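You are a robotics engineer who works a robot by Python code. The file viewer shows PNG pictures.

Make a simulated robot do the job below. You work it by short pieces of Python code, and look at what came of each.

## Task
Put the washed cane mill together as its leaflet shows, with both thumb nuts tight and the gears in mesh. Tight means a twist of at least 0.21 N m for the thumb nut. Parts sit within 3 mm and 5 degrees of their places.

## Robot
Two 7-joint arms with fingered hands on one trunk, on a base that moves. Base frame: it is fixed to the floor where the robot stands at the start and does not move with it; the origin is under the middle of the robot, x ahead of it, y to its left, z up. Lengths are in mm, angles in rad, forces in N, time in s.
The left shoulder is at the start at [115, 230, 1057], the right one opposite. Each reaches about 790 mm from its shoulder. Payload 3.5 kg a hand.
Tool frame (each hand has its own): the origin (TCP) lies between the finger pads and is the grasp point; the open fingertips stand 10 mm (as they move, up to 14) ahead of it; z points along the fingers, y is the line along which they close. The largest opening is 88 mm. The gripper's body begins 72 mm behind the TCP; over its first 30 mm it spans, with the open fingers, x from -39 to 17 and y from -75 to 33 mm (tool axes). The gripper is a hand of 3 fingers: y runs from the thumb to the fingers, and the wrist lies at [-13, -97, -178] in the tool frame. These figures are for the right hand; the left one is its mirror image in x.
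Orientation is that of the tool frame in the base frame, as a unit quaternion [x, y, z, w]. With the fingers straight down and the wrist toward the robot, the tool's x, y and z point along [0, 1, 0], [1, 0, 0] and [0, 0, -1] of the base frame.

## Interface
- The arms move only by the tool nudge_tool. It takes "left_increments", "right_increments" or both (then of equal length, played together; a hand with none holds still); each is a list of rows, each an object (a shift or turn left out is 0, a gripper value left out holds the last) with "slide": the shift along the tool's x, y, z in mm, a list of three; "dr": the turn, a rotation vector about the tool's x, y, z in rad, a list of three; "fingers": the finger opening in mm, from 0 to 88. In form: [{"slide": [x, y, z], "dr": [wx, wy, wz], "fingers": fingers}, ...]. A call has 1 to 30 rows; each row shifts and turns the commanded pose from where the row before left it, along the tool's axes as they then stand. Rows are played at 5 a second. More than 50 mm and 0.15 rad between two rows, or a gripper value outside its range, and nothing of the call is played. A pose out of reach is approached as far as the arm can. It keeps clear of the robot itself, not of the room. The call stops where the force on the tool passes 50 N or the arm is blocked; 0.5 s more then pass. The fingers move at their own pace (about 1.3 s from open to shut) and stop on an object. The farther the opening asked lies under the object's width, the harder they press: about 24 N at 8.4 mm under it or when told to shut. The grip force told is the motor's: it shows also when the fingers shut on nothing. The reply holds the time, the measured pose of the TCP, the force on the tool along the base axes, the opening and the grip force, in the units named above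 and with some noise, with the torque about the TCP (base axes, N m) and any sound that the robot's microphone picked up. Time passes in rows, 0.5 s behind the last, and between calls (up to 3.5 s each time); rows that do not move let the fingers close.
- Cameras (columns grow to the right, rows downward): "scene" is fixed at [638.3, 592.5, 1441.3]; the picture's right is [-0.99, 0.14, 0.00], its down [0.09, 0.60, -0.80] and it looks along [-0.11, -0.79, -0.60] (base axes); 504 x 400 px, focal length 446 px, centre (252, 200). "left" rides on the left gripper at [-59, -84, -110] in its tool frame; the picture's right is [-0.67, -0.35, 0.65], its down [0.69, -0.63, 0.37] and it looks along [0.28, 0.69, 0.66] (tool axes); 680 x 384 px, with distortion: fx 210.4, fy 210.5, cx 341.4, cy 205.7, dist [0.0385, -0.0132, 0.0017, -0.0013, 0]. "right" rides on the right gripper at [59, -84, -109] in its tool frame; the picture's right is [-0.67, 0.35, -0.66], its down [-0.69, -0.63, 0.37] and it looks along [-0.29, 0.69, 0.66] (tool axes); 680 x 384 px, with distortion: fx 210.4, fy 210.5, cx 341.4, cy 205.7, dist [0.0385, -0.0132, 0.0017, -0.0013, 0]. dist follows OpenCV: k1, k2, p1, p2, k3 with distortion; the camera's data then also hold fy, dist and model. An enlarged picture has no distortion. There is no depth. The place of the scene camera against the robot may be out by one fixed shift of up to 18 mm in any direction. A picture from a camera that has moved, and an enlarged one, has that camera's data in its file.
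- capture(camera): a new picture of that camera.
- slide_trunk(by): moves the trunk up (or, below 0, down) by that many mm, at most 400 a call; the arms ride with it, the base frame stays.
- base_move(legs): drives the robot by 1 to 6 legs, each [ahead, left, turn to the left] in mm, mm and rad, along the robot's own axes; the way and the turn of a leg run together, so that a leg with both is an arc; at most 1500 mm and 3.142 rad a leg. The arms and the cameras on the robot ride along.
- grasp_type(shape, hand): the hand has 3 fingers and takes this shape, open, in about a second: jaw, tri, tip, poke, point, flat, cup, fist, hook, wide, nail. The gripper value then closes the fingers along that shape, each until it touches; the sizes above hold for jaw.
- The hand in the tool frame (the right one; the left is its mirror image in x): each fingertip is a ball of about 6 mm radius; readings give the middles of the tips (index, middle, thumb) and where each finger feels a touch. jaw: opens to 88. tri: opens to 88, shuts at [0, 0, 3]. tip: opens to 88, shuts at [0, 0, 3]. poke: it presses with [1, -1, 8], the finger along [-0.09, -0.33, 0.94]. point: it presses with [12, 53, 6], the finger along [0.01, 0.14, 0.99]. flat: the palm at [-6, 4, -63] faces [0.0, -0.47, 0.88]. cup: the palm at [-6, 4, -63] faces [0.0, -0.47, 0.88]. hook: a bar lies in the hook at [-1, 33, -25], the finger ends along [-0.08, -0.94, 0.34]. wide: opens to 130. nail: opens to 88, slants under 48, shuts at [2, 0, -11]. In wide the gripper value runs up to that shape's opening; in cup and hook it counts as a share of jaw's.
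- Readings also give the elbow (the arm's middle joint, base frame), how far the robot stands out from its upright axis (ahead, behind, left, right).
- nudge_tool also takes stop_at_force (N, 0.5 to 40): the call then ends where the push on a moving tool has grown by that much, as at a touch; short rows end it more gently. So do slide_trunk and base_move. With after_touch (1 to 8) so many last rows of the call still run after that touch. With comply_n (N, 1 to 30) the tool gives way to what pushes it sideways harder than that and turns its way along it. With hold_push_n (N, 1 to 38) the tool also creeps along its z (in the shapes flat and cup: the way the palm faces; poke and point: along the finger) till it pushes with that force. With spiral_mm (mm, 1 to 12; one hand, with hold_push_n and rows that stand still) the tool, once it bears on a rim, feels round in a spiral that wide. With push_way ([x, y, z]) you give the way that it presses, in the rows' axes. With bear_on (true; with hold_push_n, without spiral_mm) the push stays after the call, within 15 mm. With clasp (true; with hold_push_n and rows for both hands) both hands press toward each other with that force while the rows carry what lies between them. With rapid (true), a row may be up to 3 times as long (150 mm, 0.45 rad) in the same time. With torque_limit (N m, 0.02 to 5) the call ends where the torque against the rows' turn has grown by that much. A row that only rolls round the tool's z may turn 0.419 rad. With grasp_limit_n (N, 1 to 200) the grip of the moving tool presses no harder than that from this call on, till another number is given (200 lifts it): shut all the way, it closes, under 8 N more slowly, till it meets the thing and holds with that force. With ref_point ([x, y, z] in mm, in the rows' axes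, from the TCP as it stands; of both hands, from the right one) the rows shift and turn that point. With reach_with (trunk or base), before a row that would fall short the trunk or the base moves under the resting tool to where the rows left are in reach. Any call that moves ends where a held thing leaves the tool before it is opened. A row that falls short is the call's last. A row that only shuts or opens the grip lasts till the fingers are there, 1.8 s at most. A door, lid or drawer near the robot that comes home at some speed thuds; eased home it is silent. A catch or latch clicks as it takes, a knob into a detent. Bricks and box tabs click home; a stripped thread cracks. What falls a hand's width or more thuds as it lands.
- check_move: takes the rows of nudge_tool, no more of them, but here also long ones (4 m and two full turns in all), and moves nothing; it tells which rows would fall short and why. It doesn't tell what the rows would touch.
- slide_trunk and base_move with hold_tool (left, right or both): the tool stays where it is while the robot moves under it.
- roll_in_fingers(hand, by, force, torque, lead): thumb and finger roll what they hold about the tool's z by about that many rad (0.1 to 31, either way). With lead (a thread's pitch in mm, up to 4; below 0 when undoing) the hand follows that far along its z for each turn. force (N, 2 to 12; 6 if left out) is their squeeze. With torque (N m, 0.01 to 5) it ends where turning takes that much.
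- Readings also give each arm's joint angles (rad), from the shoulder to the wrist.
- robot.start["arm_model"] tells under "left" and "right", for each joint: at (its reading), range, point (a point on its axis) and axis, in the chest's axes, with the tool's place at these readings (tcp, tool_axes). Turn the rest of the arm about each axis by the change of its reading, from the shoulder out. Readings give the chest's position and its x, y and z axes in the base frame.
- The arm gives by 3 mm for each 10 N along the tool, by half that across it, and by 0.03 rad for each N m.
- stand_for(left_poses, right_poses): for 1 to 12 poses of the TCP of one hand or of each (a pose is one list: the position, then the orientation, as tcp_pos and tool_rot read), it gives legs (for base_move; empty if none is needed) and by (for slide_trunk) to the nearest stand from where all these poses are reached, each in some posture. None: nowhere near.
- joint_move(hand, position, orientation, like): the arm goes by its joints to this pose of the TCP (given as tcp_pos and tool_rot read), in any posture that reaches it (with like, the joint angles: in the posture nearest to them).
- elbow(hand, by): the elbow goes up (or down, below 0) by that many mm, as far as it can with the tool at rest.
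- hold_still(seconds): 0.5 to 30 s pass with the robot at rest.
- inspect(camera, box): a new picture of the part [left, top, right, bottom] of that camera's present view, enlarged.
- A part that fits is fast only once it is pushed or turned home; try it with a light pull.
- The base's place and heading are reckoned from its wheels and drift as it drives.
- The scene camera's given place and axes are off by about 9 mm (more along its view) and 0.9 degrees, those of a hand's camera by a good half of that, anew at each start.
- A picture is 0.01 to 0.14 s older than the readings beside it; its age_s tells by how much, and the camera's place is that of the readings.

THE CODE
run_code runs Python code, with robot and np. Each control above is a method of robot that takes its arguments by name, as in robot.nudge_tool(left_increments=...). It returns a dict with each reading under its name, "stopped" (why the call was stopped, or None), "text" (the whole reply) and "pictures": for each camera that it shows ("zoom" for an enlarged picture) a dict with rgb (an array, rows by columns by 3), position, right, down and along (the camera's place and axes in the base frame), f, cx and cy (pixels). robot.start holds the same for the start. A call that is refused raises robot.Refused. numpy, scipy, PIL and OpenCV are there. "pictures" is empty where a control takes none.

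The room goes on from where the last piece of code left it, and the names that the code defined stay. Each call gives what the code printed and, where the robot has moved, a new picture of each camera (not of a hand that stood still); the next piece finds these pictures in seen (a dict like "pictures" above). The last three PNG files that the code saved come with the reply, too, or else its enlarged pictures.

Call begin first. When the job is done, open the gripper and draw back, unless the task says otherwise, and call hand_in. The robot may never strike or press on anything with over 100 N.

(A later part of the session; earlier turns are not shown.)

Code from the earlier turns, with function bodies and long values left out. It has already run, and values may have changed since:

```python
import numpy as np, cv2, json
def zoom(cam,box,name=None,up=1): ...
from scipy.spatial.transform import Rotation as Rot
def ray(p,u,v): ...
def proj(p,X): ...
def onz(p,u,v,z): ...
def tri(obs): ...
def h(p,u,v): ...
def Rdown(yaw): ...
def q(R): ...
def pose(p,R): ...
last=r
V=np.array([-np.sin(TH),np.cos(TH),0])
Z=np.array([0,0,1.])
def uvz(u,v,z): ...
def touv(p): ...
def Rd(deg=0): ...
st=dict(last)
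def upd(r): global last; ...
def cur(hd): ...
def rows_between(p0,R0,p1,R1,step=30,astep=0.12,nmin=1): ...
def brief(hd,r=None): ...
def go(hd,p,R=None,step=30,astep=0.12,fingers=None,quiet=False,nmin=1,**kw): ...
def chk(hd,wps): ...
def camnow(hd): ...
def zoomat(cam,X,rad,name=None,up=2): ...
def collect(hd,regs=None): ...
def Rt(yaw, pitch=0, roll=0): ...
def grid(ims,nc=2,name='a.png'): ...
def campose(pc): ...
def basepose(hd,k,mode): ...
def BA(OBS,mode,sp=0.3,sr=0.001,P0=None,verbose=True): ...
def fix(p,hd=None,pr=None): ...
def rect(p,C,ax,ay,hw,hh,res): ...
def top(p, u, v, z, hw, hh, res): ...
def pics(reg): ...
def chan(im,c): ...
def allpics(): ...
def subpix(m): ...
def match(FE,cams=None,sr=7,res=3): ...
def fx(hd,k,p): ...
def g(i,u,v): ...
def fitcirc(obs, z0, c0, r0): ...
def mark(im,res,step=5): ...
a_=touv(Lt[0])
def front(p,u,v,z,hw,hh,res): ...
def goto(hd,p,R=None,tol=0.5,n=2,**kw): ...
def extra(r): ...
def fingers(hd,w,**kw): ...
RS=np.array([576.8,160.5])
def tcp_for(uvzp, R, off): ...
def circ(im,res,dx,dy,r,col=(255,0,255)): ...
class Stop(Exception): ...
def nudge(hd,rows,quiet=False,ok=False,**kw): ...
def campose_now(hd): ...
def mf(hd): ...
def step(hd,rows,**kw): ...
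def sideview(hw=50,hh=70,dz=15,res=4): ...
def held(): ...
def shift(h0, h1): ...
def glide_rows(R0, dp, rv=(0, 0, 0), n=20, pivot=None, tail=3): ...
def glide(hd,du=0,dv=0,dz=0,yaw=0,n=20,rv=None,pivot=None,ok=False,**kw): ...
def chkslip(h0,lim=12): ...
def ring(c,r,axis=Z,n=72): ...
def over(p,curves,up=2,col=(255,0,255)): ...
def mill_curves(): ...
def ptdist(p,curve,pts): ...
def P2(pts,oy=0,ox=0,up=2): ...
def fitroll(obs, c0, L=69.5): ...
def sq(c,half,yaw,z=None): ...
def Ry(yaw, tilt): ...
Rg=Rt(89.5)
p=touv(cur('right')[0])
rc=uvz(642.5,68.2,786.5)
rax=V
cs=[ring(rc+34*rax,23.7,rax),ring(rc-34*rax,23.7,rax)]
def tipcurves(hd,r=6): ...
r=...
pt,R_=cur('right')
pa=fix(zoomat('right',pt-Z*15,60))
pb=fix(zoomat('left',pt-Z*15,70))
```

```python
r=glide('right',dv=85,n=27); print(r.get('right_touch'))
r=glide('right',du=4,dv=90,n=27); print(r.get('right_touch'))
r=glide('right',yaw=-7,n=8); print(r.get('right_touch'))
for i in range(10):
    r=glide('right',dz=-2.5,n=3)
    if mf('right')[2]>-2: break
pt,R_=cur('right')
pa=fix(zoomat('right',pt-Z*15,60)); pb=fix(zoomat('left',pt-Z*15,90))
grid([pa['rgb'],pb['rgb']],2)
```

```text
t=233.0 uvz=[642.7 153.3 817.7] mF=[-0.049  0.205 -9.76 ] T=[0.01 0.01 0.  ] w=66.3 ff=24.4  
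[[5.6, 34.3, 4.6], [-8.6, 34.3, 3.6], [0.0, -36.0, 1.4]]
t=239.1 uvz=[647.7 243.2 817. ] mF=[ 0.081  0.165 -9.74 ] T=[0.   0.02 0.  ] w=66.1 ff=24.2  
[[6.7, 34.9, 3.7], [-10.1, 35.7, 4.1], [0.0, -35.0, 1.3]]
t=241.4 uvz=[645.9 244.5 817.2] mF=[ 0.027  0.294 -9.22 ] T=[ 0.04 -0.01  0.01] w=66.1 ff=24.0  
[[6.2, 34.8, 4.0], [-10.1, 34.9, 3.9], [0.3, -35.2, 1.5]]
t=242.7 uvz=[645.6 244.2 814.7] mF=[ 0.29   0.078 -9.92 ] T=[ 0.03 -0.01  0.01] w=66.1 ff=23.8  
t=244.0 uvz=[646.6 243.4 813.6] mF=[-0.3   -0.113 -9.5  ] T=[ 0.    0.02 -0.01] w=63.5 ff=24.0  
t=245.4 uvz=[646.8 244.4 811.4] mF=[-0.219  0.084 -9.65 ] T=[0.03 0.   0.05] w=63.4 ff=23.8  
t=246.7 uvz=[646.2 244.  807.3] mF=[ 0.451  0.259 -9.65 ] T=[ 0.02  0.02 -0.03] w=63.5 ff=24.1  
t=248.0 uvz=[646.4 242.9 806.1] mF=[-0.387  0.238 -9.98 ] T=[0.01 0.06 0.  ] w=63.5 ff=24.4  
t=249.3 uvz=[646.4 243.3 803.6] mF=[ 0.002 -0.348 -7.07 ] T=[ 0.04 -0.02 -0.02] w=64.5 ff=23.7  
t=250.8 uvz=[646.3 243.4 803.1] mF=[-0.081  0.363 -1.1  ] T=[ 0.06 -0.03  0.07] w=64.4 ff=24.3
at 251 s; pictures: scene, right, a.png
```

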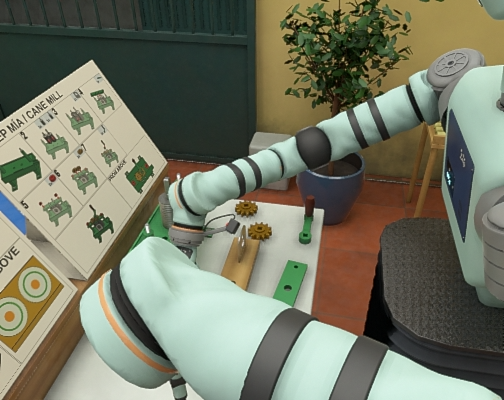

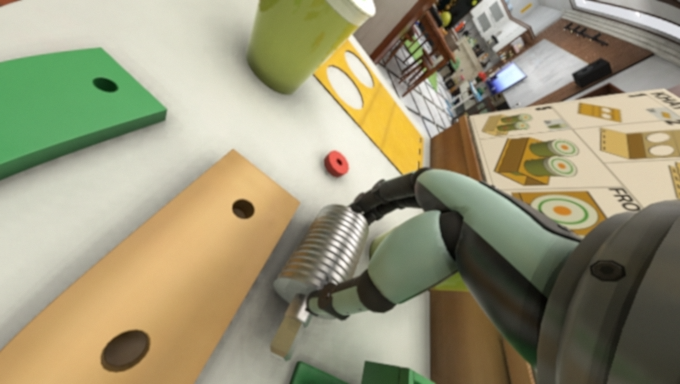

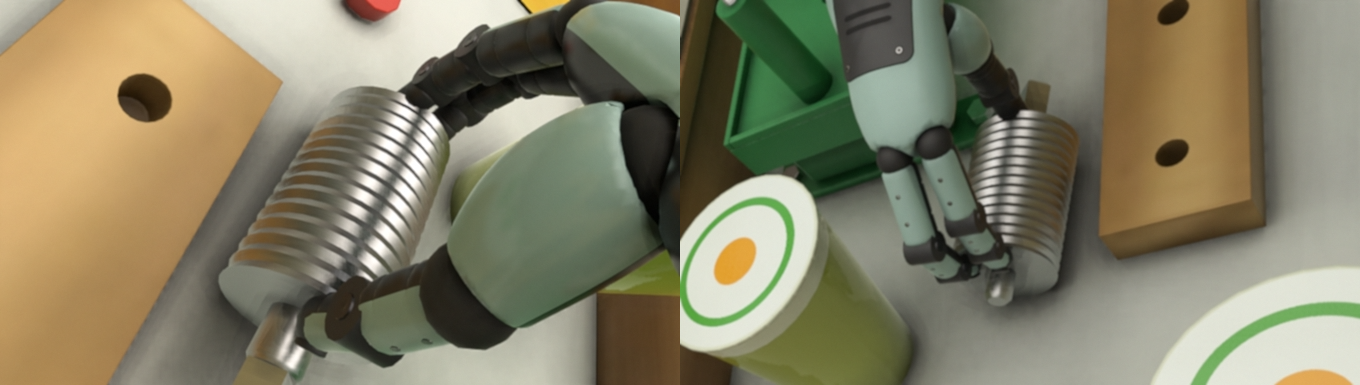

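```python
glide('right',dz=8,n=5)
glide('right',du=8,dv=13,n=8)
for i in range(8):
    r=glide('right',dz=-2.2,n=3)
    if mf('right')[2]>-2: break
step('right',[{'fingers':68},{},{}])
step('right',[{'fingers':80},{},{}])
glide('right',dz=30,n=8,stop_at_force=4)
glide('right',du=-15,dv=-20,dz=90,n=10)
go('right',uvz(640,215,930),Rt(10))
upd(robot.hold_still(seconds=1.5))
pa=fix(zoomat('right',uvz(655,256,786),70)); pb=fix(zoomat('left',uvz(655,256,786),90))
grid([mark(top(pa,655,256,786.5,80,60,4),4),mark(top(pb,655,256,786.5,80,60,4),4)],2)
```

```text
t=252.4 uvz=[645.9 244.4 809. ] mF=[-0.145 -0.134 -9.79 ] T=[0.02 0.01 0.02] w=64.5 ff=24.5  
t=254.7 uvz=[655.8 256.7 809. ] mF=[  0.18   -0.034 -10.09 ] T=[0.   0.   0.04] w=64.5 ff=24.5  
t=256.6 uvz=[655.4 257.4 807.9] mF=[-0.187  0.084 -9.76 ] T=[-0.    0.01  0.01] w=64.5 ff=24.6  
t=257.9 uvz=[654.6 257.2 805.2] mF=[-0.037 -0.139 -9.64 ] T=[0.04 0.01 0.  ] w=64.5 ff=23.8  
t=259.2 uvz=[654.3 256.6 804. ] mF=[-0.031 -0.592 -6.95 ] T=[ 0.07 -0.03 -0.02] w=64.4 ff=23.8  
t=260.5 uvz=[654.  256.7 805.4] mF=[-0.432  1.395 -1.25 ] T=[0.05 0.02 0.  ] w=64.4 ff=23.1  
t=262.4 uvz=[653.1 255.4 804.6] mF=[-0.086 -0.399 -2.56 ] T=[ 0.05  0.02 -0.02] w=68.4 ff=0.0  
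t=263.4 uvz=[653.1 255.6 804.6] mF=[-0.329 -0.461 -0.31 ] T=[-0.    0.03 -0.02] w=80.6 ff=0.1  
t=265.8 uvz=[653.6 256.8 829.9] mF=[ 0.047  0.111 -0.1  ] T=[0.   0.02 0.  ] w=80.6 ff=0.1  
t=268.7 uvz=[639.6 236.  920.9] mF=[-0.31  -0.021 -0.11 ] T=[ 0.02 -0.    0.01] w=80.6 ff=0.2  
t=272.0 right uvz=[637.7 217.3 929.3] yaw=10.0 tilt=[-0.   0.4] F=[-0.3  1.1  0. ] T=[ 0.01 -0.02 -0.01] w=80.6 ff=0.1 stop=None
at 273 s; pictures: scene, right, a.png
```

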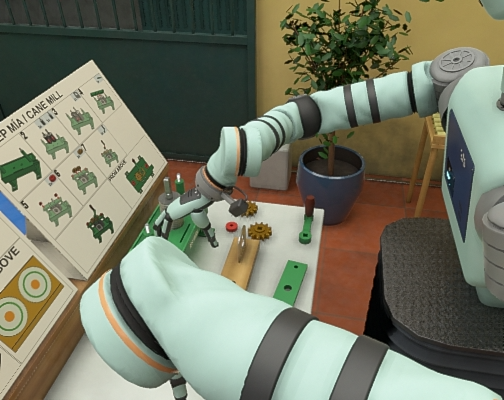

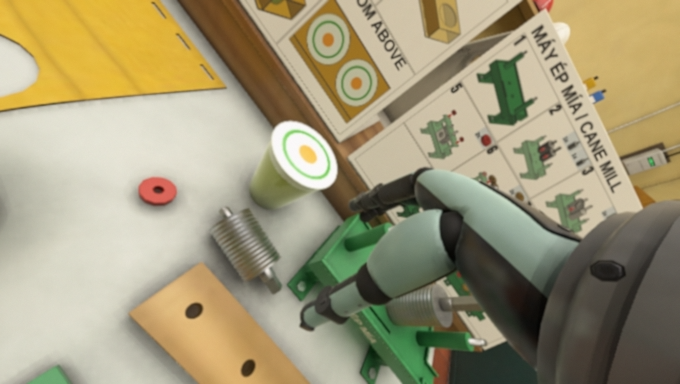

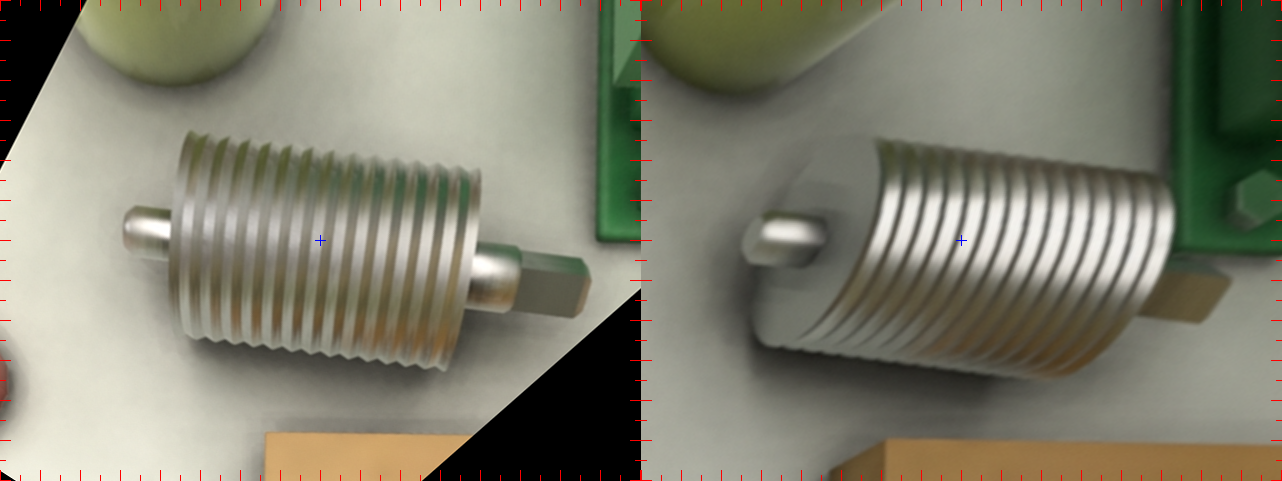

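```python
RC=np.array([651.1,254.0,786.5]); Rg=Ry(-7.1,-50)
T=tcp_for((RC[0],RC[1],RC[2]-1.0),Rg,(-1.3,0,3)); print(touv(T))
HP={'idx tip':(5,35,3),'mid tip':(-9,35,3),'mid dip':(-11,44,-10),'mid pip':(-14,47,-33),'mid base':(-17,27,-66),'palm':(-24,15,-85),'body':(-39,33,-72),'body2':(-39,33,-102),'body3':(-39,-75,-72),'body4':(-39,-75,-102),'th tip':(0,-35,2),'th ip':(0,-41,-13),'th mcp':(-3,-38,-44),'cam':(59,-84,-109),'wrist':(-13,-97,-178)}
for k,v_ in HP.items(): print(k,touv(T+Rg@np.array(v_)).round(0))
fingers('right',59)
go('right',T+Z*120,Rg,astep=0.1)
upd(robot.hold_still(seconds=0.5)); brief('right'); print(st['right_elbow'],touv(st['right_elbow']))
```

```text
[650.919 252.549 788.424]
idx tip [686. 254. 790.]
mid tip [685. 245. 780.]
mid dip [693. 232. 786.]
mid pip [693. 213. 799.]
mid base [670. 188. 818.]
palm [656. 171. 825.]
body [674. 169. 805.]
body2 [671. 146. 824.]
body3 [567. 182. 805.]
body4 [564. 159. 824.]
th tip [616. 258. 787.]
th ip [609. 248. 797.]
th mcp [609. 222. 814.]
cam [562. 218. 904.]
wrist [537. 121. 893.]
t=274.8 right uvz=[637.8 217.1 929.3] yaw=10.0 tilt=[-0.   0.4] F=[ 0.4 -0.4  0.4] T=[0.   0.   0.02] w=59.8 ff=0.0 stop=None
   > left_mean force: [0.09, -0.05, 0.05]
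   > right_mean force: [-0.27, 0.18, 0.19]
   tips [[4.4, 35.1, 4.2], [-9.6, 34.6, 3.1], [0.4, -34.4, 2.9]]
t=277.3 right uvz=[653.1 249.8 908. ] yaw=-7.5 tilt=[ 5.7 43.4] F=[ 0.2 -0.3 -0.5] T=[-0.03 -0.01 -0.04] w=60.7 ff=0.0 stop=None
t=277.8 right uvz=[653.  249.7 907.9] yaw=-7.5 tilt=[ 5.7 43.4] F=[ 1.1 -0.1  0.3] T=[-0.    0.03  0.02] w=60.7 ff=0.0 stop=None
[344.4, -249.3, 936.7] [ 406.352 -125.061  936.7  ]
at 278 s; pictures: scene, right
```

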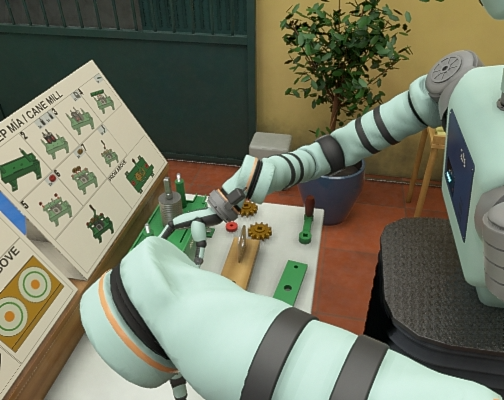

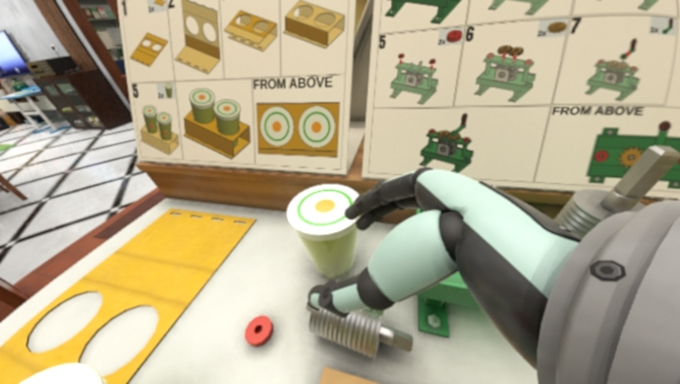

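```python
r=upd(robot.elbow(hand='right',by=150)); brief('right'); extra(r); print(touv(st['right_elbow']),st['right_joint angles'])
rax=-(Rt(-7.1)[:,0])   # toward the shaft
Rg=Rot.from_rotvec(rax*np.radians(5)).as_matrix()@Ry(-7.1,-45)
print(touv(-Rg[:,2]))
T=tcp_for((RC[0],RC[1],RC[2]-1.0),Rg,(-1.3,0,3)); print(touv(T))
for k,v_ in HP.items(): print(k,touv(T+Rg@np.array(v_)).round(0))
go('right',T+Z*75,Rg,astep=0.05,step=12); print(touv(st['right_elbow']),st['right_joint angles'])
```

```text
t=279.0 right uvz=[651.9 251.8 907.7] yaw=-7.6 tilt=[ 5.8 43.3] F=[ 0.4 -0.7  0.4] T=[-0.    0.03  0.  ] w=60.7 ff=0.1 stop=None
[ 473.365 -150.953 1086.5  ] [1.468, 0.602, -1.464, 1.726, 0.574, -0.915, 2.688]
[-0.149 -0.694  0.704]
[650.688 252.84  788.529]
idx tip [686. 254. 793.]
mid tip [685. 244. 783.]
mid dip [692. 233. 792.]
mid pip [692. 214. 806.]
mid base [667. 192. 825.]
palm [652. 175. 833.]
body [672. 171. 815.]
body2 [667. 150. 836.]
body3 [565. 184. 805.]
body4 [560. 164. 826.]
th tip [616. 259. 784.]
th ip [608. 249. 794.]
th mcp [607. 225. 814.]
cam [553. 229. 900.]
wrist [528. 132. 896.]
t=280.1 right uvz=[652.  250.4 864.9] yaw=-6.7 tilt=[ 8.2 39.9] F=[-0.8 -0.9 -0.1] T=[0.02 0.01 0.01] w=60.7 ff=0.0 stop=None
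[ 465.109 -140.347 1047.6  ] [1.361, 0.532, -1.45, 1.663, 0.463, -0.97, 2.609]
at 280 s; pictures: scene, right
```

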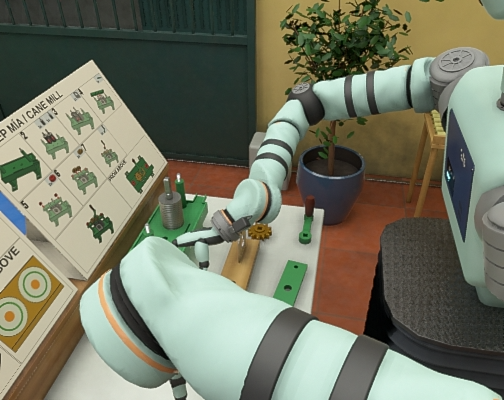

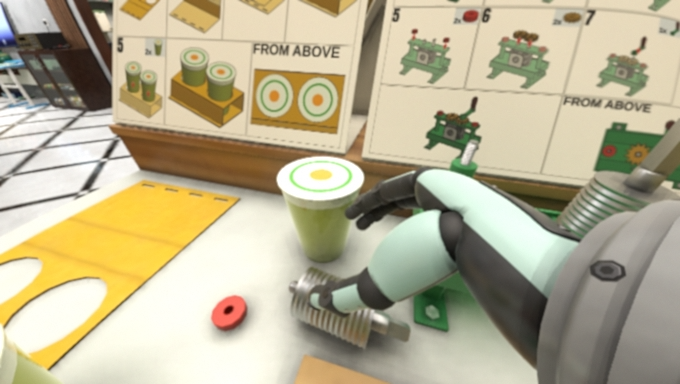

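```python
def Rup(R,deg): return Rot.from_rotvec(Rt(-7.1)[:,1]*np.radians(-deg)*-1*-1).as_matrix()@R
# axis that takes the shaft direction to up
axr=np.cross(rax,Z); axr/=np.linalg.norm(axr)
def Rup(R,deg): return Rot.from_rotvec(axr*np.radians(deg)).as_matrix()@R
print(touv(Rot.from_rotvec(axr*np.pi/2).apply(rax)),touv(-Rup(Rg,90)[:,2]))
chk('right',[(T,Rg),(uvz(640,250,800),Rg),(uvz(635,240,825),Rup(Rg,30)),(uvz(635,230,835),Rup(Rg,60)),(uvz(635,220,845),Rup(Rg,90)),(uvz(577,160,845),Rup(Rg,90)),(uvz(577,160,818),Rup(Rg,90))])
p=touv(cur('right')[0]); t_=touv(T)
glide('right',du=t_[0]-p[0],dv=t_[1]-p[1]+1,dz=820-p[2],n=12,stop_at_force=4)
pt,R_=cur('right'); print(touv(st['right_elbow']))
def rollcurves(c,ax,top=True): # c: body centre, ax: toward the shaft
    return [ring(c+34*ax,23.7,ax),ring(c-34*ax,23.7,ax),ring(c-50*ax,4,ax),ring(c+47*ax,7.7,ax)]
rc=uvz(651.3,255.4,786.5)
pa=fix(zoomat('right',pt-Z*15,70)); pb=fix(zoomat('left',pt-V*30,100))
grid([over(pa,rollcurves(rc,rax)+tipcurves('right')),over(pb,rollcurves(rc,rax)+tipcurves('right'))],1)
```

```text
[-0. -0.  1.] [0.026 0.707 0.707]
every row is in reach
right fingertips at the last pose, as now bent (base frame): [[631.0, -45.0, 811.0], [628.0, -54.0, 821.0], [563.0, -22.0, 815.0]]
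t=283.5 uvz=[649.8 254.  818.8] mF=[-0.215 -0.084 -0.15 ] T=[ 0.   -0.01 -0.01] w=60.7 ff=0.1  
[ 448.208 -138.176 1003.8  ]
at 284 s; pictures: scene, right, a.png
```

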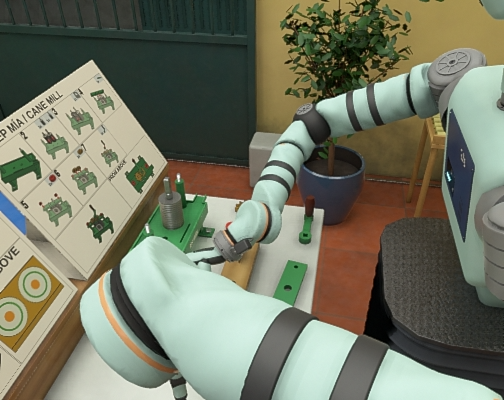

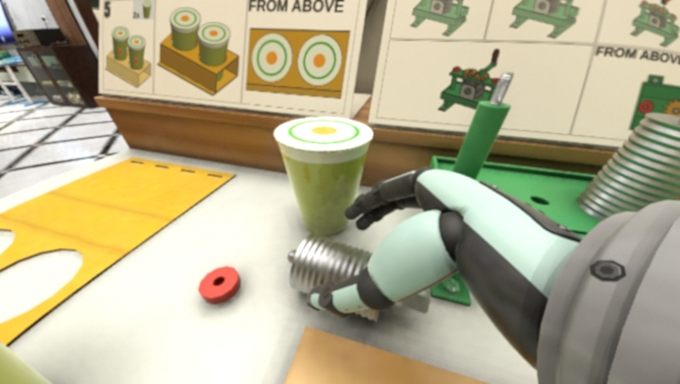

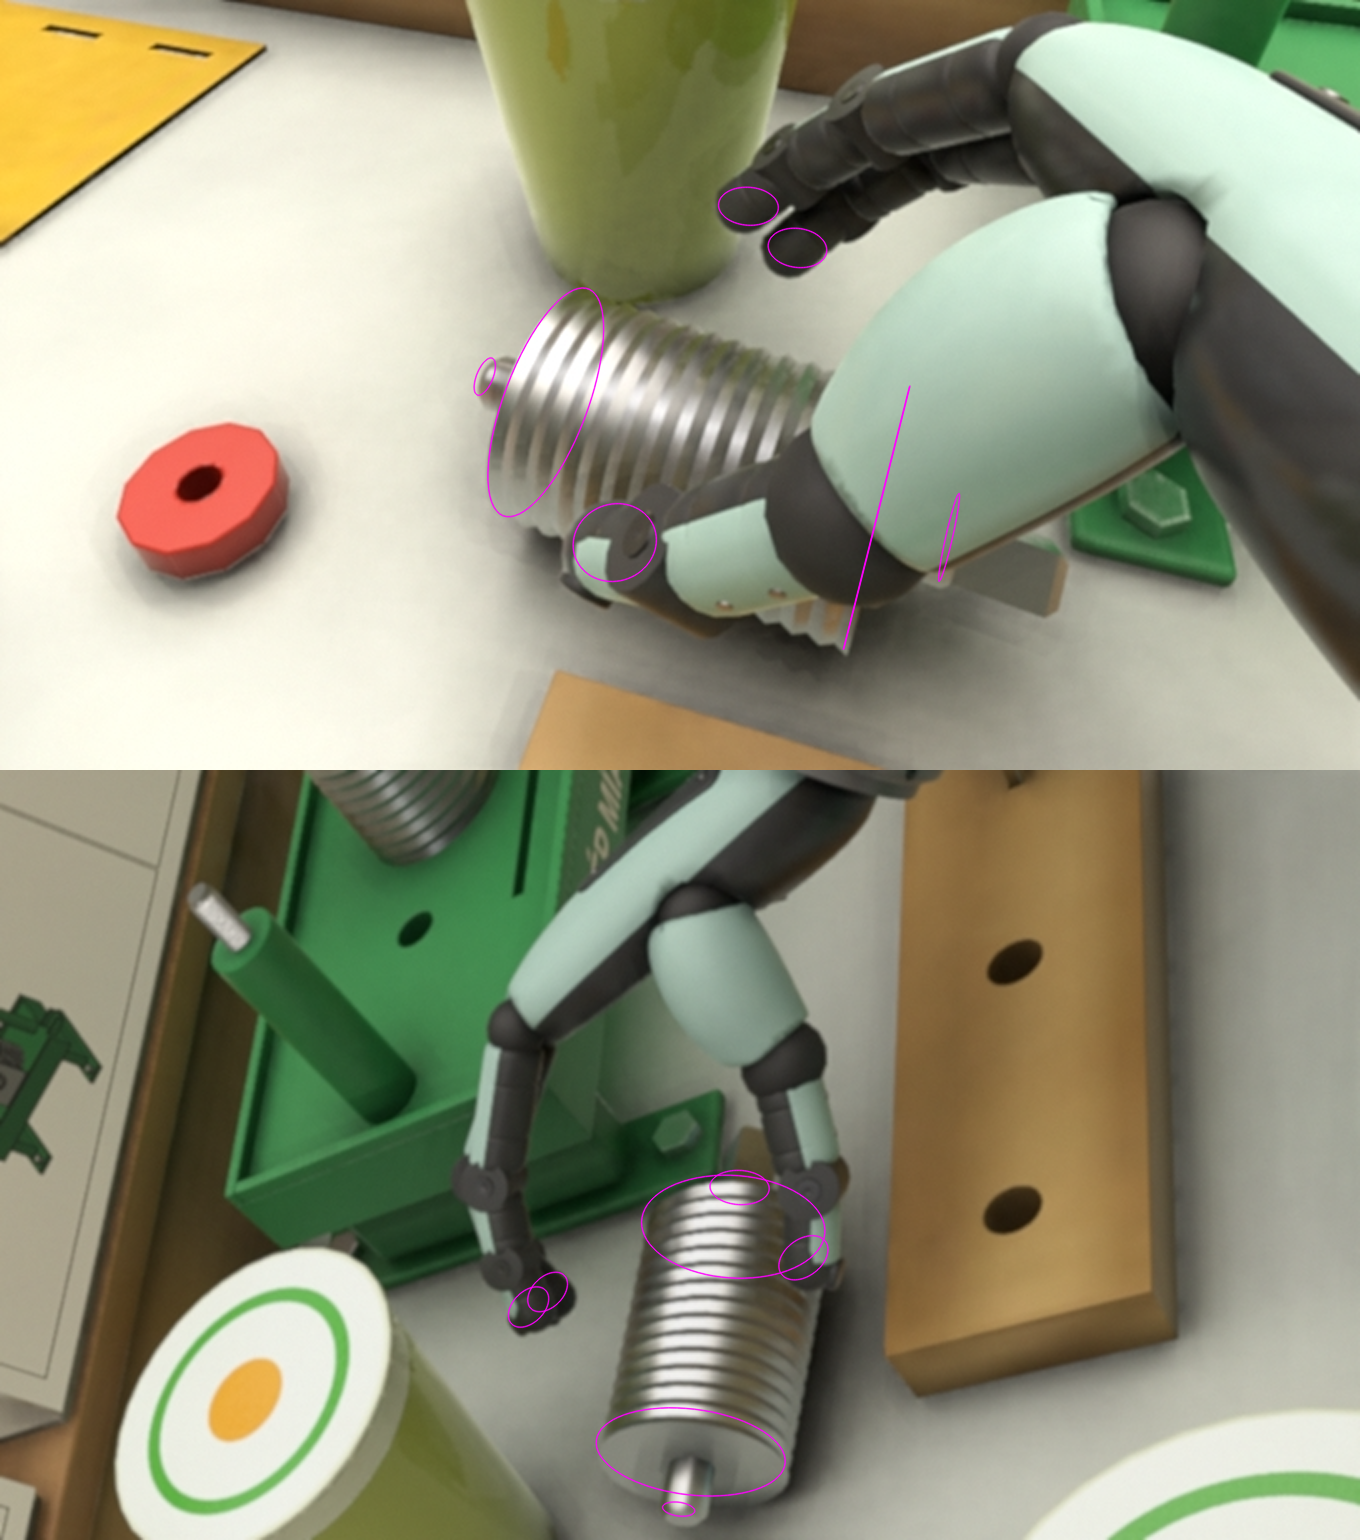

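```python
glide('right',du=0.3,dv=-1,dz=-18,n=8,stop_at_force=3)
glide('right',dz=-12.5,n=8,stop_at_force=3); print(touv(st['right_elbow']),touv(campose_now('right')[0]))
step('right',[{'fingers':52},{},{}])
r=step('right',[{'fingers':0},{},{},{}]); print(r.get('right_touch'),r['right_fingertips'])
for i in range(4):
    r=glide('right',dz=3.5,n=3)
print(r.get('right_touch'),r['right_fingertips'])
pt,R_=cur('right')
pa=fix(zoomat('right',pt,70)); pb=fix(zoomat('left',pt-V*10,80))
grid([pa['rgb'],pb['rgb']],2)
```

```text
t=285.9 uvz=[649.7 253.8 801.3] mF=[0.286 0.309 0.34 ] T=[0.01 0.01 0.  ] w=60.7 ff=0.0  
t=288.3 uvz=[650.5 254.1 787.9] mF=[ 0.03  -0.275 -0.01 ] T=[ 0.   -0.03  0.01] w=60.9 ff=0.0  
[ 440.991 -126.9    991.7  ] [650.619 256.159 790.01 ]
t=289.9 uvz=[650.5 254.1 787.9] mF=[0.145 0.134 0.08 ] T=[ 0.01 -0.02  0.04] w=53.0 ff=0.2  
t=291.5 uvz=[650.6 254.1 787.8] mF=[0.508 0.12  0.3  ] T=[-0.01 -0.04 -0.01] w=37.5 ff=24.0  
[[5.0, 25.2, 4.5], [-8.9, 25.3, 3.7], [0.6, -21.8, 3.1]] [[5.8, 27.3, 2.4], [-10.3, 29.4, 2.9], [0.6, -25.6, 2.0]]
t=292.7 uvz=[651.2 253.6 789.4] mF=[ 0.236  0.704 -6.87 ] T=[ 0.03 -0.01  0.03] w=36.1 ff=24.0  
t=294.0 uvz=[650.3 254.1 791.4] mF=[ 0.137 -0.217 -9.8  ] T=[ 0.04  0.01 -0.04] w=36.4 ff=23.3  
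t=295.3 uvz=[650.3 254.1 799.4] mF=[-0.22  -0.286 -9.52 ] T=[-0.01  0.01  0.02] w=36.3 ff=24.0  
t=296.6 uvz=[650.4 254.4 801.4] mF=[-0.072 -0.067 -9.69 ] T=[ 0.01  0.04 -0.01] w=36.3 ff=23.6  
[[3.8, 23.3, 3.7], [-10.9, 25.2, 3.0], [-2.1, -22.3, 3.2]] [[4.0, 26.8, 2.6], [-9.8, 28.6, 3.5], [-1.4, -25.0, 2.0]]
at 297 s; pictures: scene, right, a.png
```

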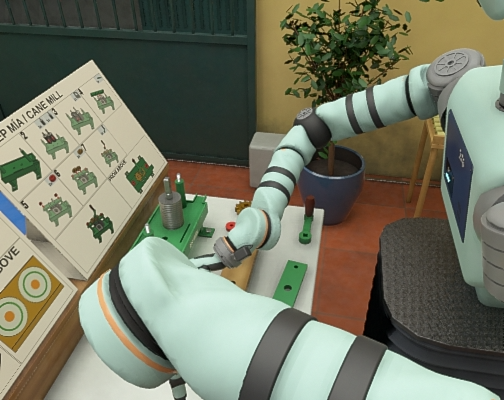

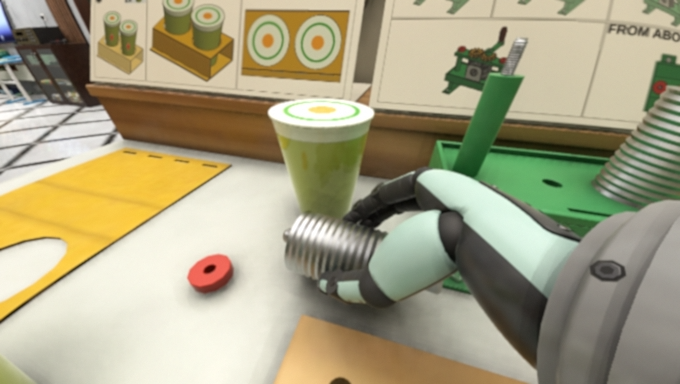

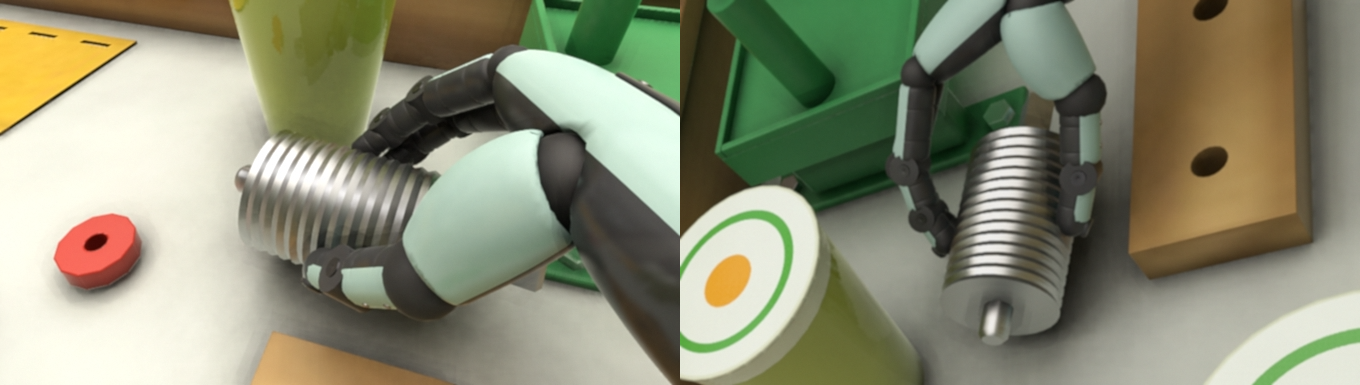

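```python
piv=(-1.3,0,3); ims=[held()]
for dz,dv,du in((7,0,-3),(6,0,-3),(4,-5,-2)):
    r=glide('right',du=du,dv=dv,dz=dz,rv=axr*np.radians(15),pivot=piv,n=16)
    print('   ',r.get('right_touch'),touv(st['right_elbow']),st['right_joint angles']); ims.append(held())
    if mf('right')[2]>-8: raise Stop('load')
grid(ims,2)
```

```text
t=300.5 uvz=[647.5 254.9 809.3] mF=[ -0.171  -0.026 -10.03 ] T=[0.01 0.04 0.02] w=36.3 ff=24.1  
    [[3.1, 24.5, 4.2], [-10.4, 25.3, 3.1], [-0.8, -21.4, 2.5]] [ 466.9   -103.084 1035.9  ] [1.37, 0.398, -1.494, 1.525, 0.651, -1.126, 2.429]
t=304.4 uvz=[645.5 255.  814.2] mF=[-0.119 -0.178 -9.71 ] T=[ 0.06  0.   -0.02] w=35.2 ff=23.6  
    [[4.7, 24.1, 3.6], [-8.6, 25.7, 2.9], [-0.9, -22.4, 2.9]] [ 471.176  -63.812 1066.1  ] [1.491, 0.305, -1.529, 1.447, 0.935, -1.349, 2.313]
t=308.3 uvz=[642.9 251.4 818.1] mF=[ 0.301 -0.046 -9.74 ] T=[ 0.07 -0.01 -0.01] w=35.2 ff=24.0  
    [[4.4, 22.7, 4.0], [-9.7, 24.5, 3.0], [-0.1, -23.0, 2.8]] [ 471.874  -23.646 1082.1  ] [1.585, 0.192, -1.559, 1.314, 1.182, -1.559, 2.201]
at 308 s; pictures: scene, right, a.png
```

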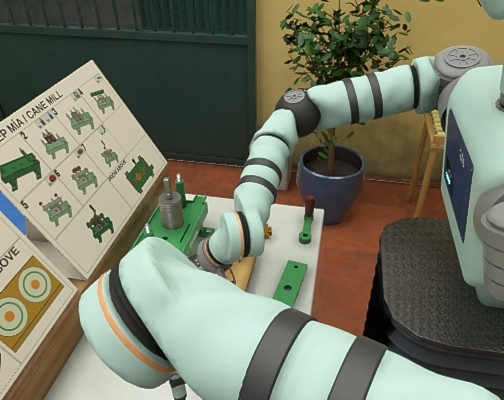

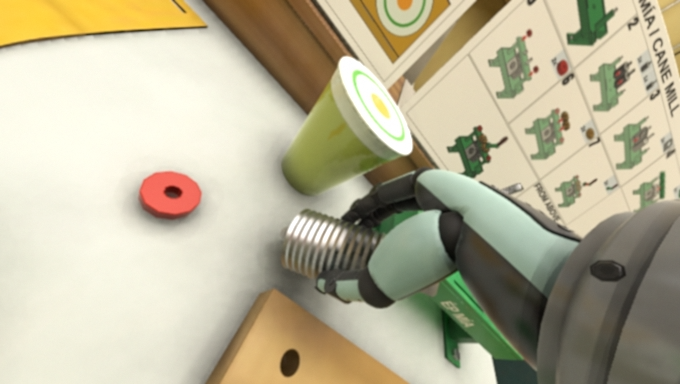

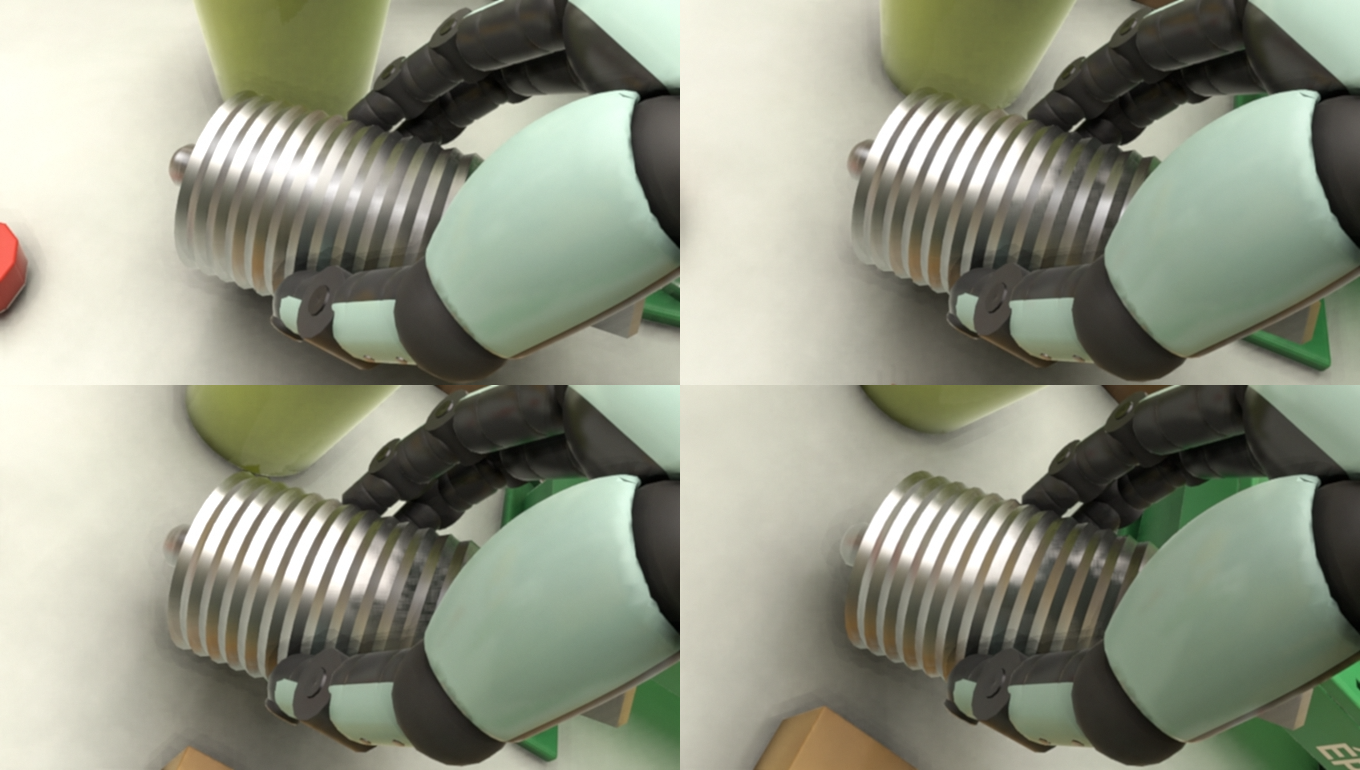

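```python
chk('right',[(uvz(641,240,822),Rup(Rg,60)),(uvz(640,232,826),Rup(Rg,75)),(uvz(640,225,828),Rup(Rg,90))])
ims=[]
for dz,dv,du in((4,-10,-1),(4,-8,-1),(2,-7,0)):
    r=glide('right',du=du,dv=dv,dz=dz,rv=axr*np.radians(15),pivot=piv,n=16)
    print('   ',r.get('right_touch'),touv(st['right_elbow']),st['right_joint angles']); ims.append(held())
    if mf('right')[2]>-8: raise Stop('load')
pt,R_=cur('right')
pa=fix(zoomat('right',pt,60)); pb=fix(zoomat('left',pt,70))
grid(ims+[pb['rgb']],2)
```

```text
right hand would fall short: row 3 (row 3: the arm would meet the robot's body; short by 3.0 mm and 0.105 rad; the last pose is in reach with the trunk moved by -100.0 mm; with reach_with the robot looks for a place from which the rows are in reach)
right fingertips at the last pose, as now bent (base frame): [[703.0, -1.0, 824.0], [702.0, -11.0, 834.0], [653.0, 14.0, 827.0]]
t=312.8 uvz=[643.1 242.5 824.1] mF=[-0.174 -0.049 -9.55 ] T=[ 0.07 -0.03 -0.03] w=35.2 ff=23.3  
    [[5.1, 23.2, 4.6], [-8.3, 23.9, 3.3], [-1.0, -23.2, 3.9]] [ 460.513   18.12  1087.1  ] [1.644, 0.066, -1.585, 1.131, 1.374, -1.752, 2.077]
t=316.7 uvz=[642.3 235.5 825.5] mF=[ 0.004 -0.104 -9.73 ] T=[0.07 0.02 0.02] w=35.5 ff=24.0  
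    [[5.0, 23.2, 4.3], [-8.5, 24.0, 3.1], [-0.1, -22.4, 3.3]] [ 441.144   61.07  1081.5  ] [1.66, -0.103, -1.609, 0.862, 1.473, -1.92, 1.922]
t=321.2 uvz=[641.1 231.1 827.5] mF=[ 0.048 -0.016 -9.74 ] T=[0.06 0.01 0.  ] w=35.5 ff=23.6  
    [[5.6, 23.0, 4.4], [-8.0, 24.0, 3.1], [-0.2, -23.2, 3.3]] [ 416.97    93.618 1068.3  ] [1.651, -0.237, -1.628, 0.63, 1.478, -1.976, 1.789]
at 321 s; pictures: scene, right, a.png
```

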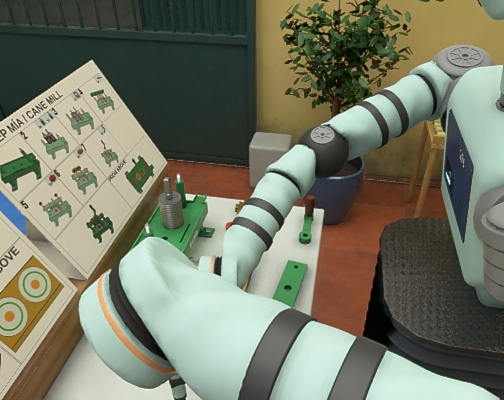

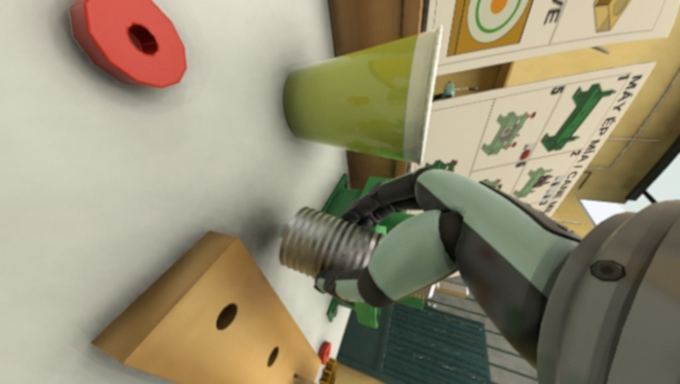

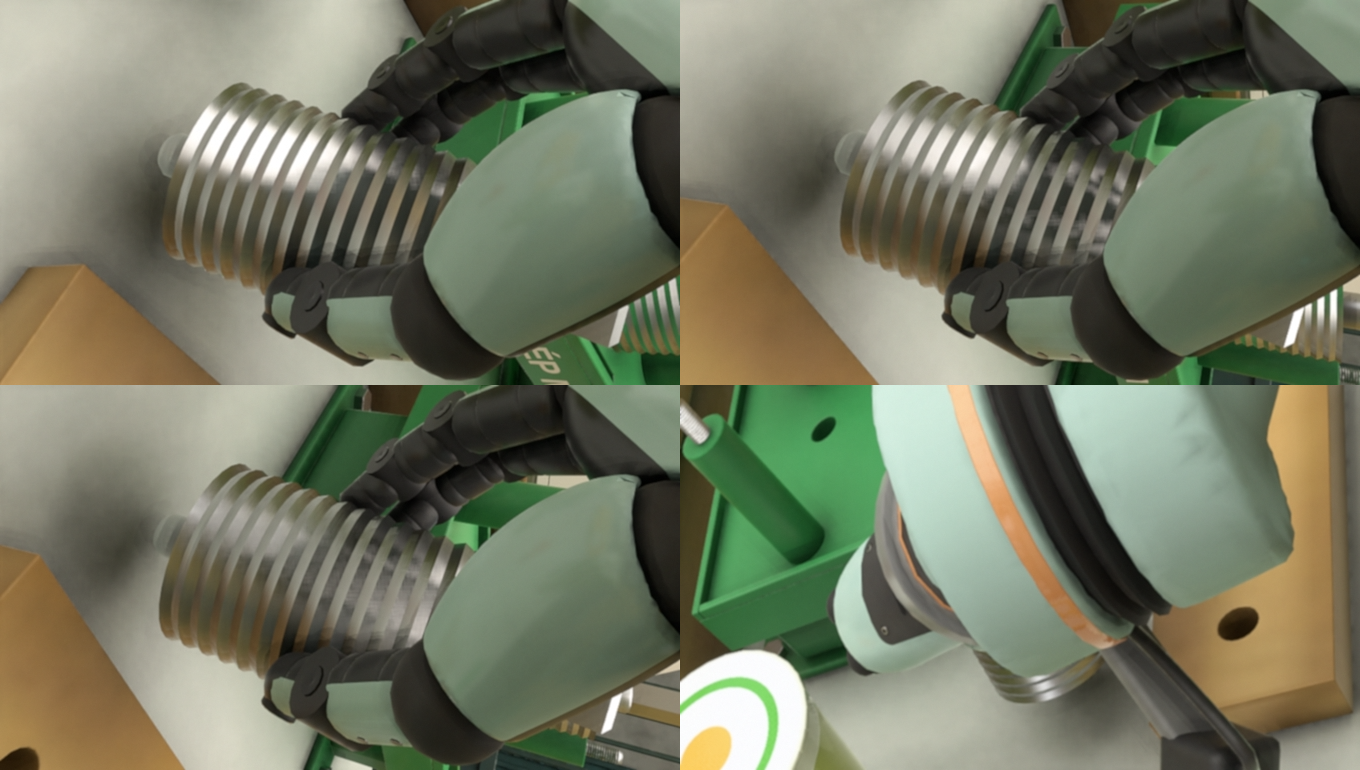

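```python
brief('right')
pt,R_=cur('right'); Rf=Rup(Rg,90); dr=Rot.from_matrix(Rf@R_.T).as_rotvec(); print('left to turn',touv(dr))
ax_tool=Rg.T@rax; print('axis now',touv(R_@ax_tool))
chk('right',[(uvz(641,225,845),R_),(uvz(610,185,845),Rf),(uvz(577,160,845),Rf),(uvz(577,160,818),Rf)])
```

```text
t=321.2 right uvz=[641.1 231.1 827.5] yaw=-2.5 tilt=[ -1.2 -35.5] F=[ 0.4  0.  -9.4] T=[0.06 0.01 0.  ] w=35.5 ff=23.6 stop=None
left to turn [-0.117  0.012  0.007]
axis now [-0.013 -0.116  0.993]
every row is in reach
right fingertips at the last pose, as now bent (base frame): [[624.0, -42.0, 812.0], [622.0, -52.0, 821.0], [574.0, -27.0, 815.0]]
at 321 s; pictures: scene
```

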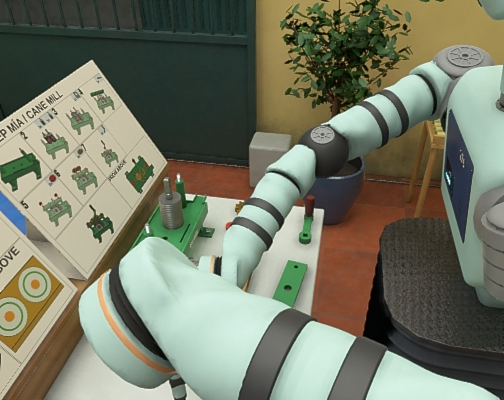

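```python
r=glide('right',dz=20,dv=-8,n=12); extra(r); brief('right'); print(touv(cur('right')[1]@ax_tool))
r=glide('right',du=-20,dv=-35,n=20); extra(r); brief('right'); print(touv(cur('right')[1]@ax_tool),r.get('right_touch'))
```

```text
t=324.2 uvz=[641.8 223.5 848. ] mF=[-0.123  0.021 -9.96 ] T=[ 0.09  0.02 -0.01] w=35.5 ff=24.1  
   > left_mean force: [-0.52, 0.14, -0.37]
   > right_mean force: [-0.11, 0.06, -9.96]
   > right_touch: [[5.4, 22.6, 4.0], [-8.4, 24.0, 2.9], [-0.1, -23.0, 3.5]]
t=324.2 right uvz=[641.8 223.5 848. ] yaw=-2.3 tilt=[ -1.2 -35.4] F=[ 0.6 -0.5 -9. ] T=[ 0.09  0.02 -0.01] w=35.5 ff=24.1 stop=None
[-0.009 -0.118  0.993]
t=329.6 uvz=[620.5 188.3 846.8] mF=[ 0.047  0.111 -9.98 ] T=[ 0.08  0.03 -0.01] w=35.5 ff=24.1  
   > left_mean force: [-0.15, 0.09, -0.06]
   > right_mean force: [0.08, 0.09, -9.98]
   > right_touch: [[5.1, 23.3, 3.8], [-8.2, 24.4, 2.8], [0.4, -23.2, 2.9]]
t=329.6 right uvz=[620.5 188.3 846.8] yaw=-2.4 tilt=[ -1.3 -35.4] F=[ 0.3  0.2 -9.3] T=[ 0.08  0.03 -0.01] w=35.5 ff=24.1 stop=None
[-0.01  -0.117  0.993] [[5.1, 23.3, 3.8], [-8.2, 24.4, 2.8], [0.4, -23.2, 2.9]]
at 330 s; pictures: scene, right
```

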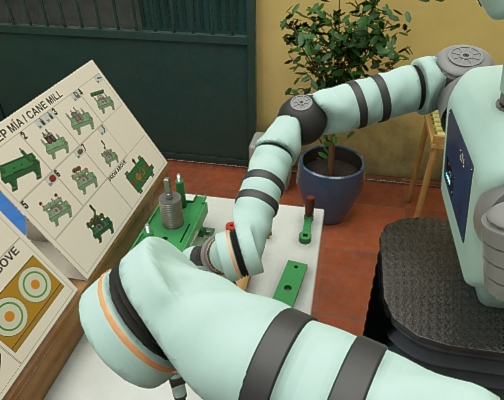

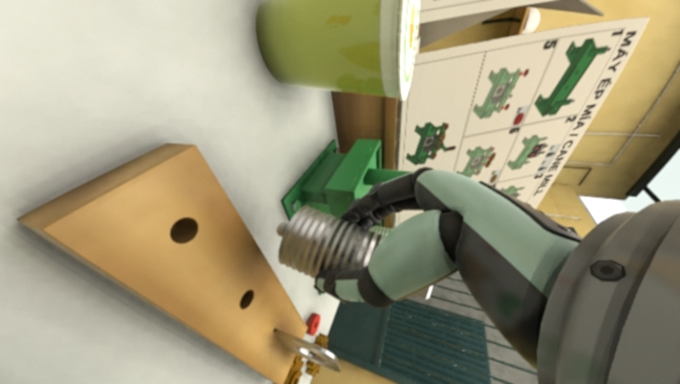

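```python
r=glide('right',du=-43,dv=-27,n=20)
a_=cur('right')[1]@ax_tool; rv=np.cross(a_,Z)
r=glide('right',rv=rv,pivot=piv,n=10); brief('right'); print(touv(cur('right')[1]@ax_tool),r.get('right_touch'))
pt,R_=cur('right')
pa=fix(zoomat('right',pt-Z*15,62))
rc=pt+R_@np.array(piv)-Z*1.5; print(touv(rc))
grid([over(pa,rollcurves(rc,Z)+[ring(uvz(*RS,782.5),6.7)])],1)
```

```text
t=333.7 uvz=[580.8 164.  851. ] mF=None T=[-0.03 -0.01  0.01] w=11.4 ff=24.0 stopped in row 19 (right hand): the held thing left the tool; the commanded pose is now the measured one 
Traceback (most recent call last):
  File "code57", line 1, in <module>
    r=glide('right',du=-43,dv=-27,n=20)
  File "code37", line 12, in glide
    if r['stopped'] and not ok: raise Stop(r['stopped'])
                                ^^^^^^^^^^^^^^^^^^^^^^^^
Stop: stopped in row 19 (right hand): the held thing left the tool; the commanded pose is now the measured one
at 334 s; pictures: scene, right
```

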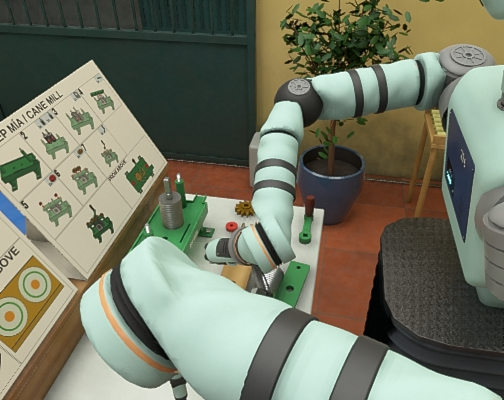

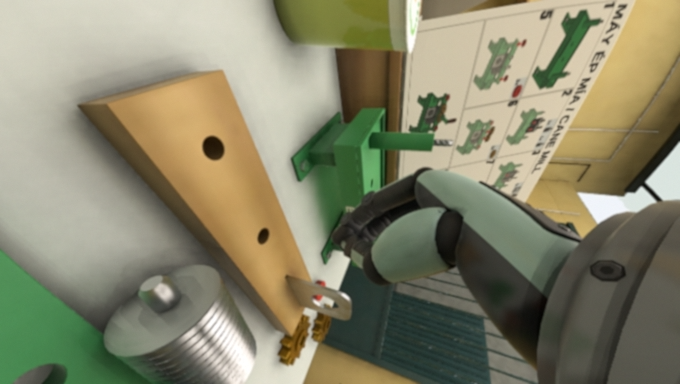

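```python
print(last['text'])
upd(robot.hold_still(seconds=2))
pa=fix(zoomat('right',uvz(520,170,786),70))
glide('right',dz=70,n=8)
go('right',uvz(560,140,940),Rt(0),astep=0.08)
fingers('right',88)
upd(robot.hold_still(seconds=1))
pb=fix(zoomat('right',uvz(510,170,780),130)); pc=fix(zoomat('left',uvz(510,170,780),110))
grid([pa['rgb'],pb['rgb'],pc['rgb'],mark(top(pb,510,170,772.5,130,75,2.5),2.5,10)],2)
```

```text
time_s: 333.7
left_tcp_pos: [697.0, 313.0, 1057.7]
left_tool_rot: [0.983, 0.184, -0.003, 0.001]
left_ft_force: [-0.2, -0.4, -0.3]
left_torque: [-0.01, -0.01, -0.01]
left_grip_width: 87.8
left_finger_force: 0.1
left_shape: jaw
left_fingertips: [[-5.1, 49.1, 1.5], [9.5, 49.6, 2.6], [-0.1, -50.2, 1.2]]
left_joint angles: [1.482, 1.876, -1.232, 1.855, 2.578, -1.201, -0.305]
left_elbow: [431.9, 563.3, 1231.0]
right_tcp_pos: [602.7, -31.9, 851.0]
right_tool_rot: [0.78, 0.532, -0.269, 0.189]
right_ft_force: [-0.5, 0.0, -0.2]
right_torque: [-0.03, 0.0, 0.01]
right_grip_width: 11.4
right_finger_force: 24.0
right_shape: jaw
right_fingertips: [[5.4, 6.9, 0.4], [-9.3, 8.2, 1.0], [0.6, 4.1, -4.4]]
right_joint angles: [1.723, 0.136, -1.691, 1.421, 1.812, -2.314, 2.351]
right_elbow: [446.2, -150.4, 1114.2]
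right joints allow a turn about the tool's z of: [0.524, -2.443]
trunk travel left (down, up): [-210.0, 245.0]
robot x, y, heading: [142.3, 110.5, -0.331]
stands out: [522.0, 258.0, 593.0, 307.0]
chest position: [166.7, 105.3, 1131.9]
chest axes: [[0.9337, -0.3194, -0.1616], [0.3233, 0.9463, -0.0022], [0.1536, -0.0501, 0.9869]]
stopped in row 19 (right hand): the held thing left the tool; the commanded pose is now the measured one
t=339.0 uvz=[580.7 164.9 920.4] mF=[ 0.379  0.066 -0.09 ] T=[ 0.02 -0.02 -0.02] w=0.1 ff=24.2  
t=341.3 right uvz=[560.2 138.4 940.3] yaw=0.1 tilt=[0.4 0.3] F=[-0.6 -0.2  0. ] T=[-0.03 -0.06  0.  ] w=0.1 ff=23.9 stop=None
t=342.4 right uvz=[560.5 138.6 940.7] yaw=0.1 tilt=[0.3 0.2] F=[ 0.6 -0.1  0.4] T=[0.01 0.03 0.01] w=86.9 ff=0.1 stop=None
   > left_mean force: [0.02, -0.12, 0.06]
   > right_mean force: [-0.01, 0.07, 0.01]
   tips [[5.4, 47.1, 3.4], [-9.6, 50.3, 3.3], [0.2, -49.5, 1.1]]
at 343 s; pictures: scene, right, a.png
```

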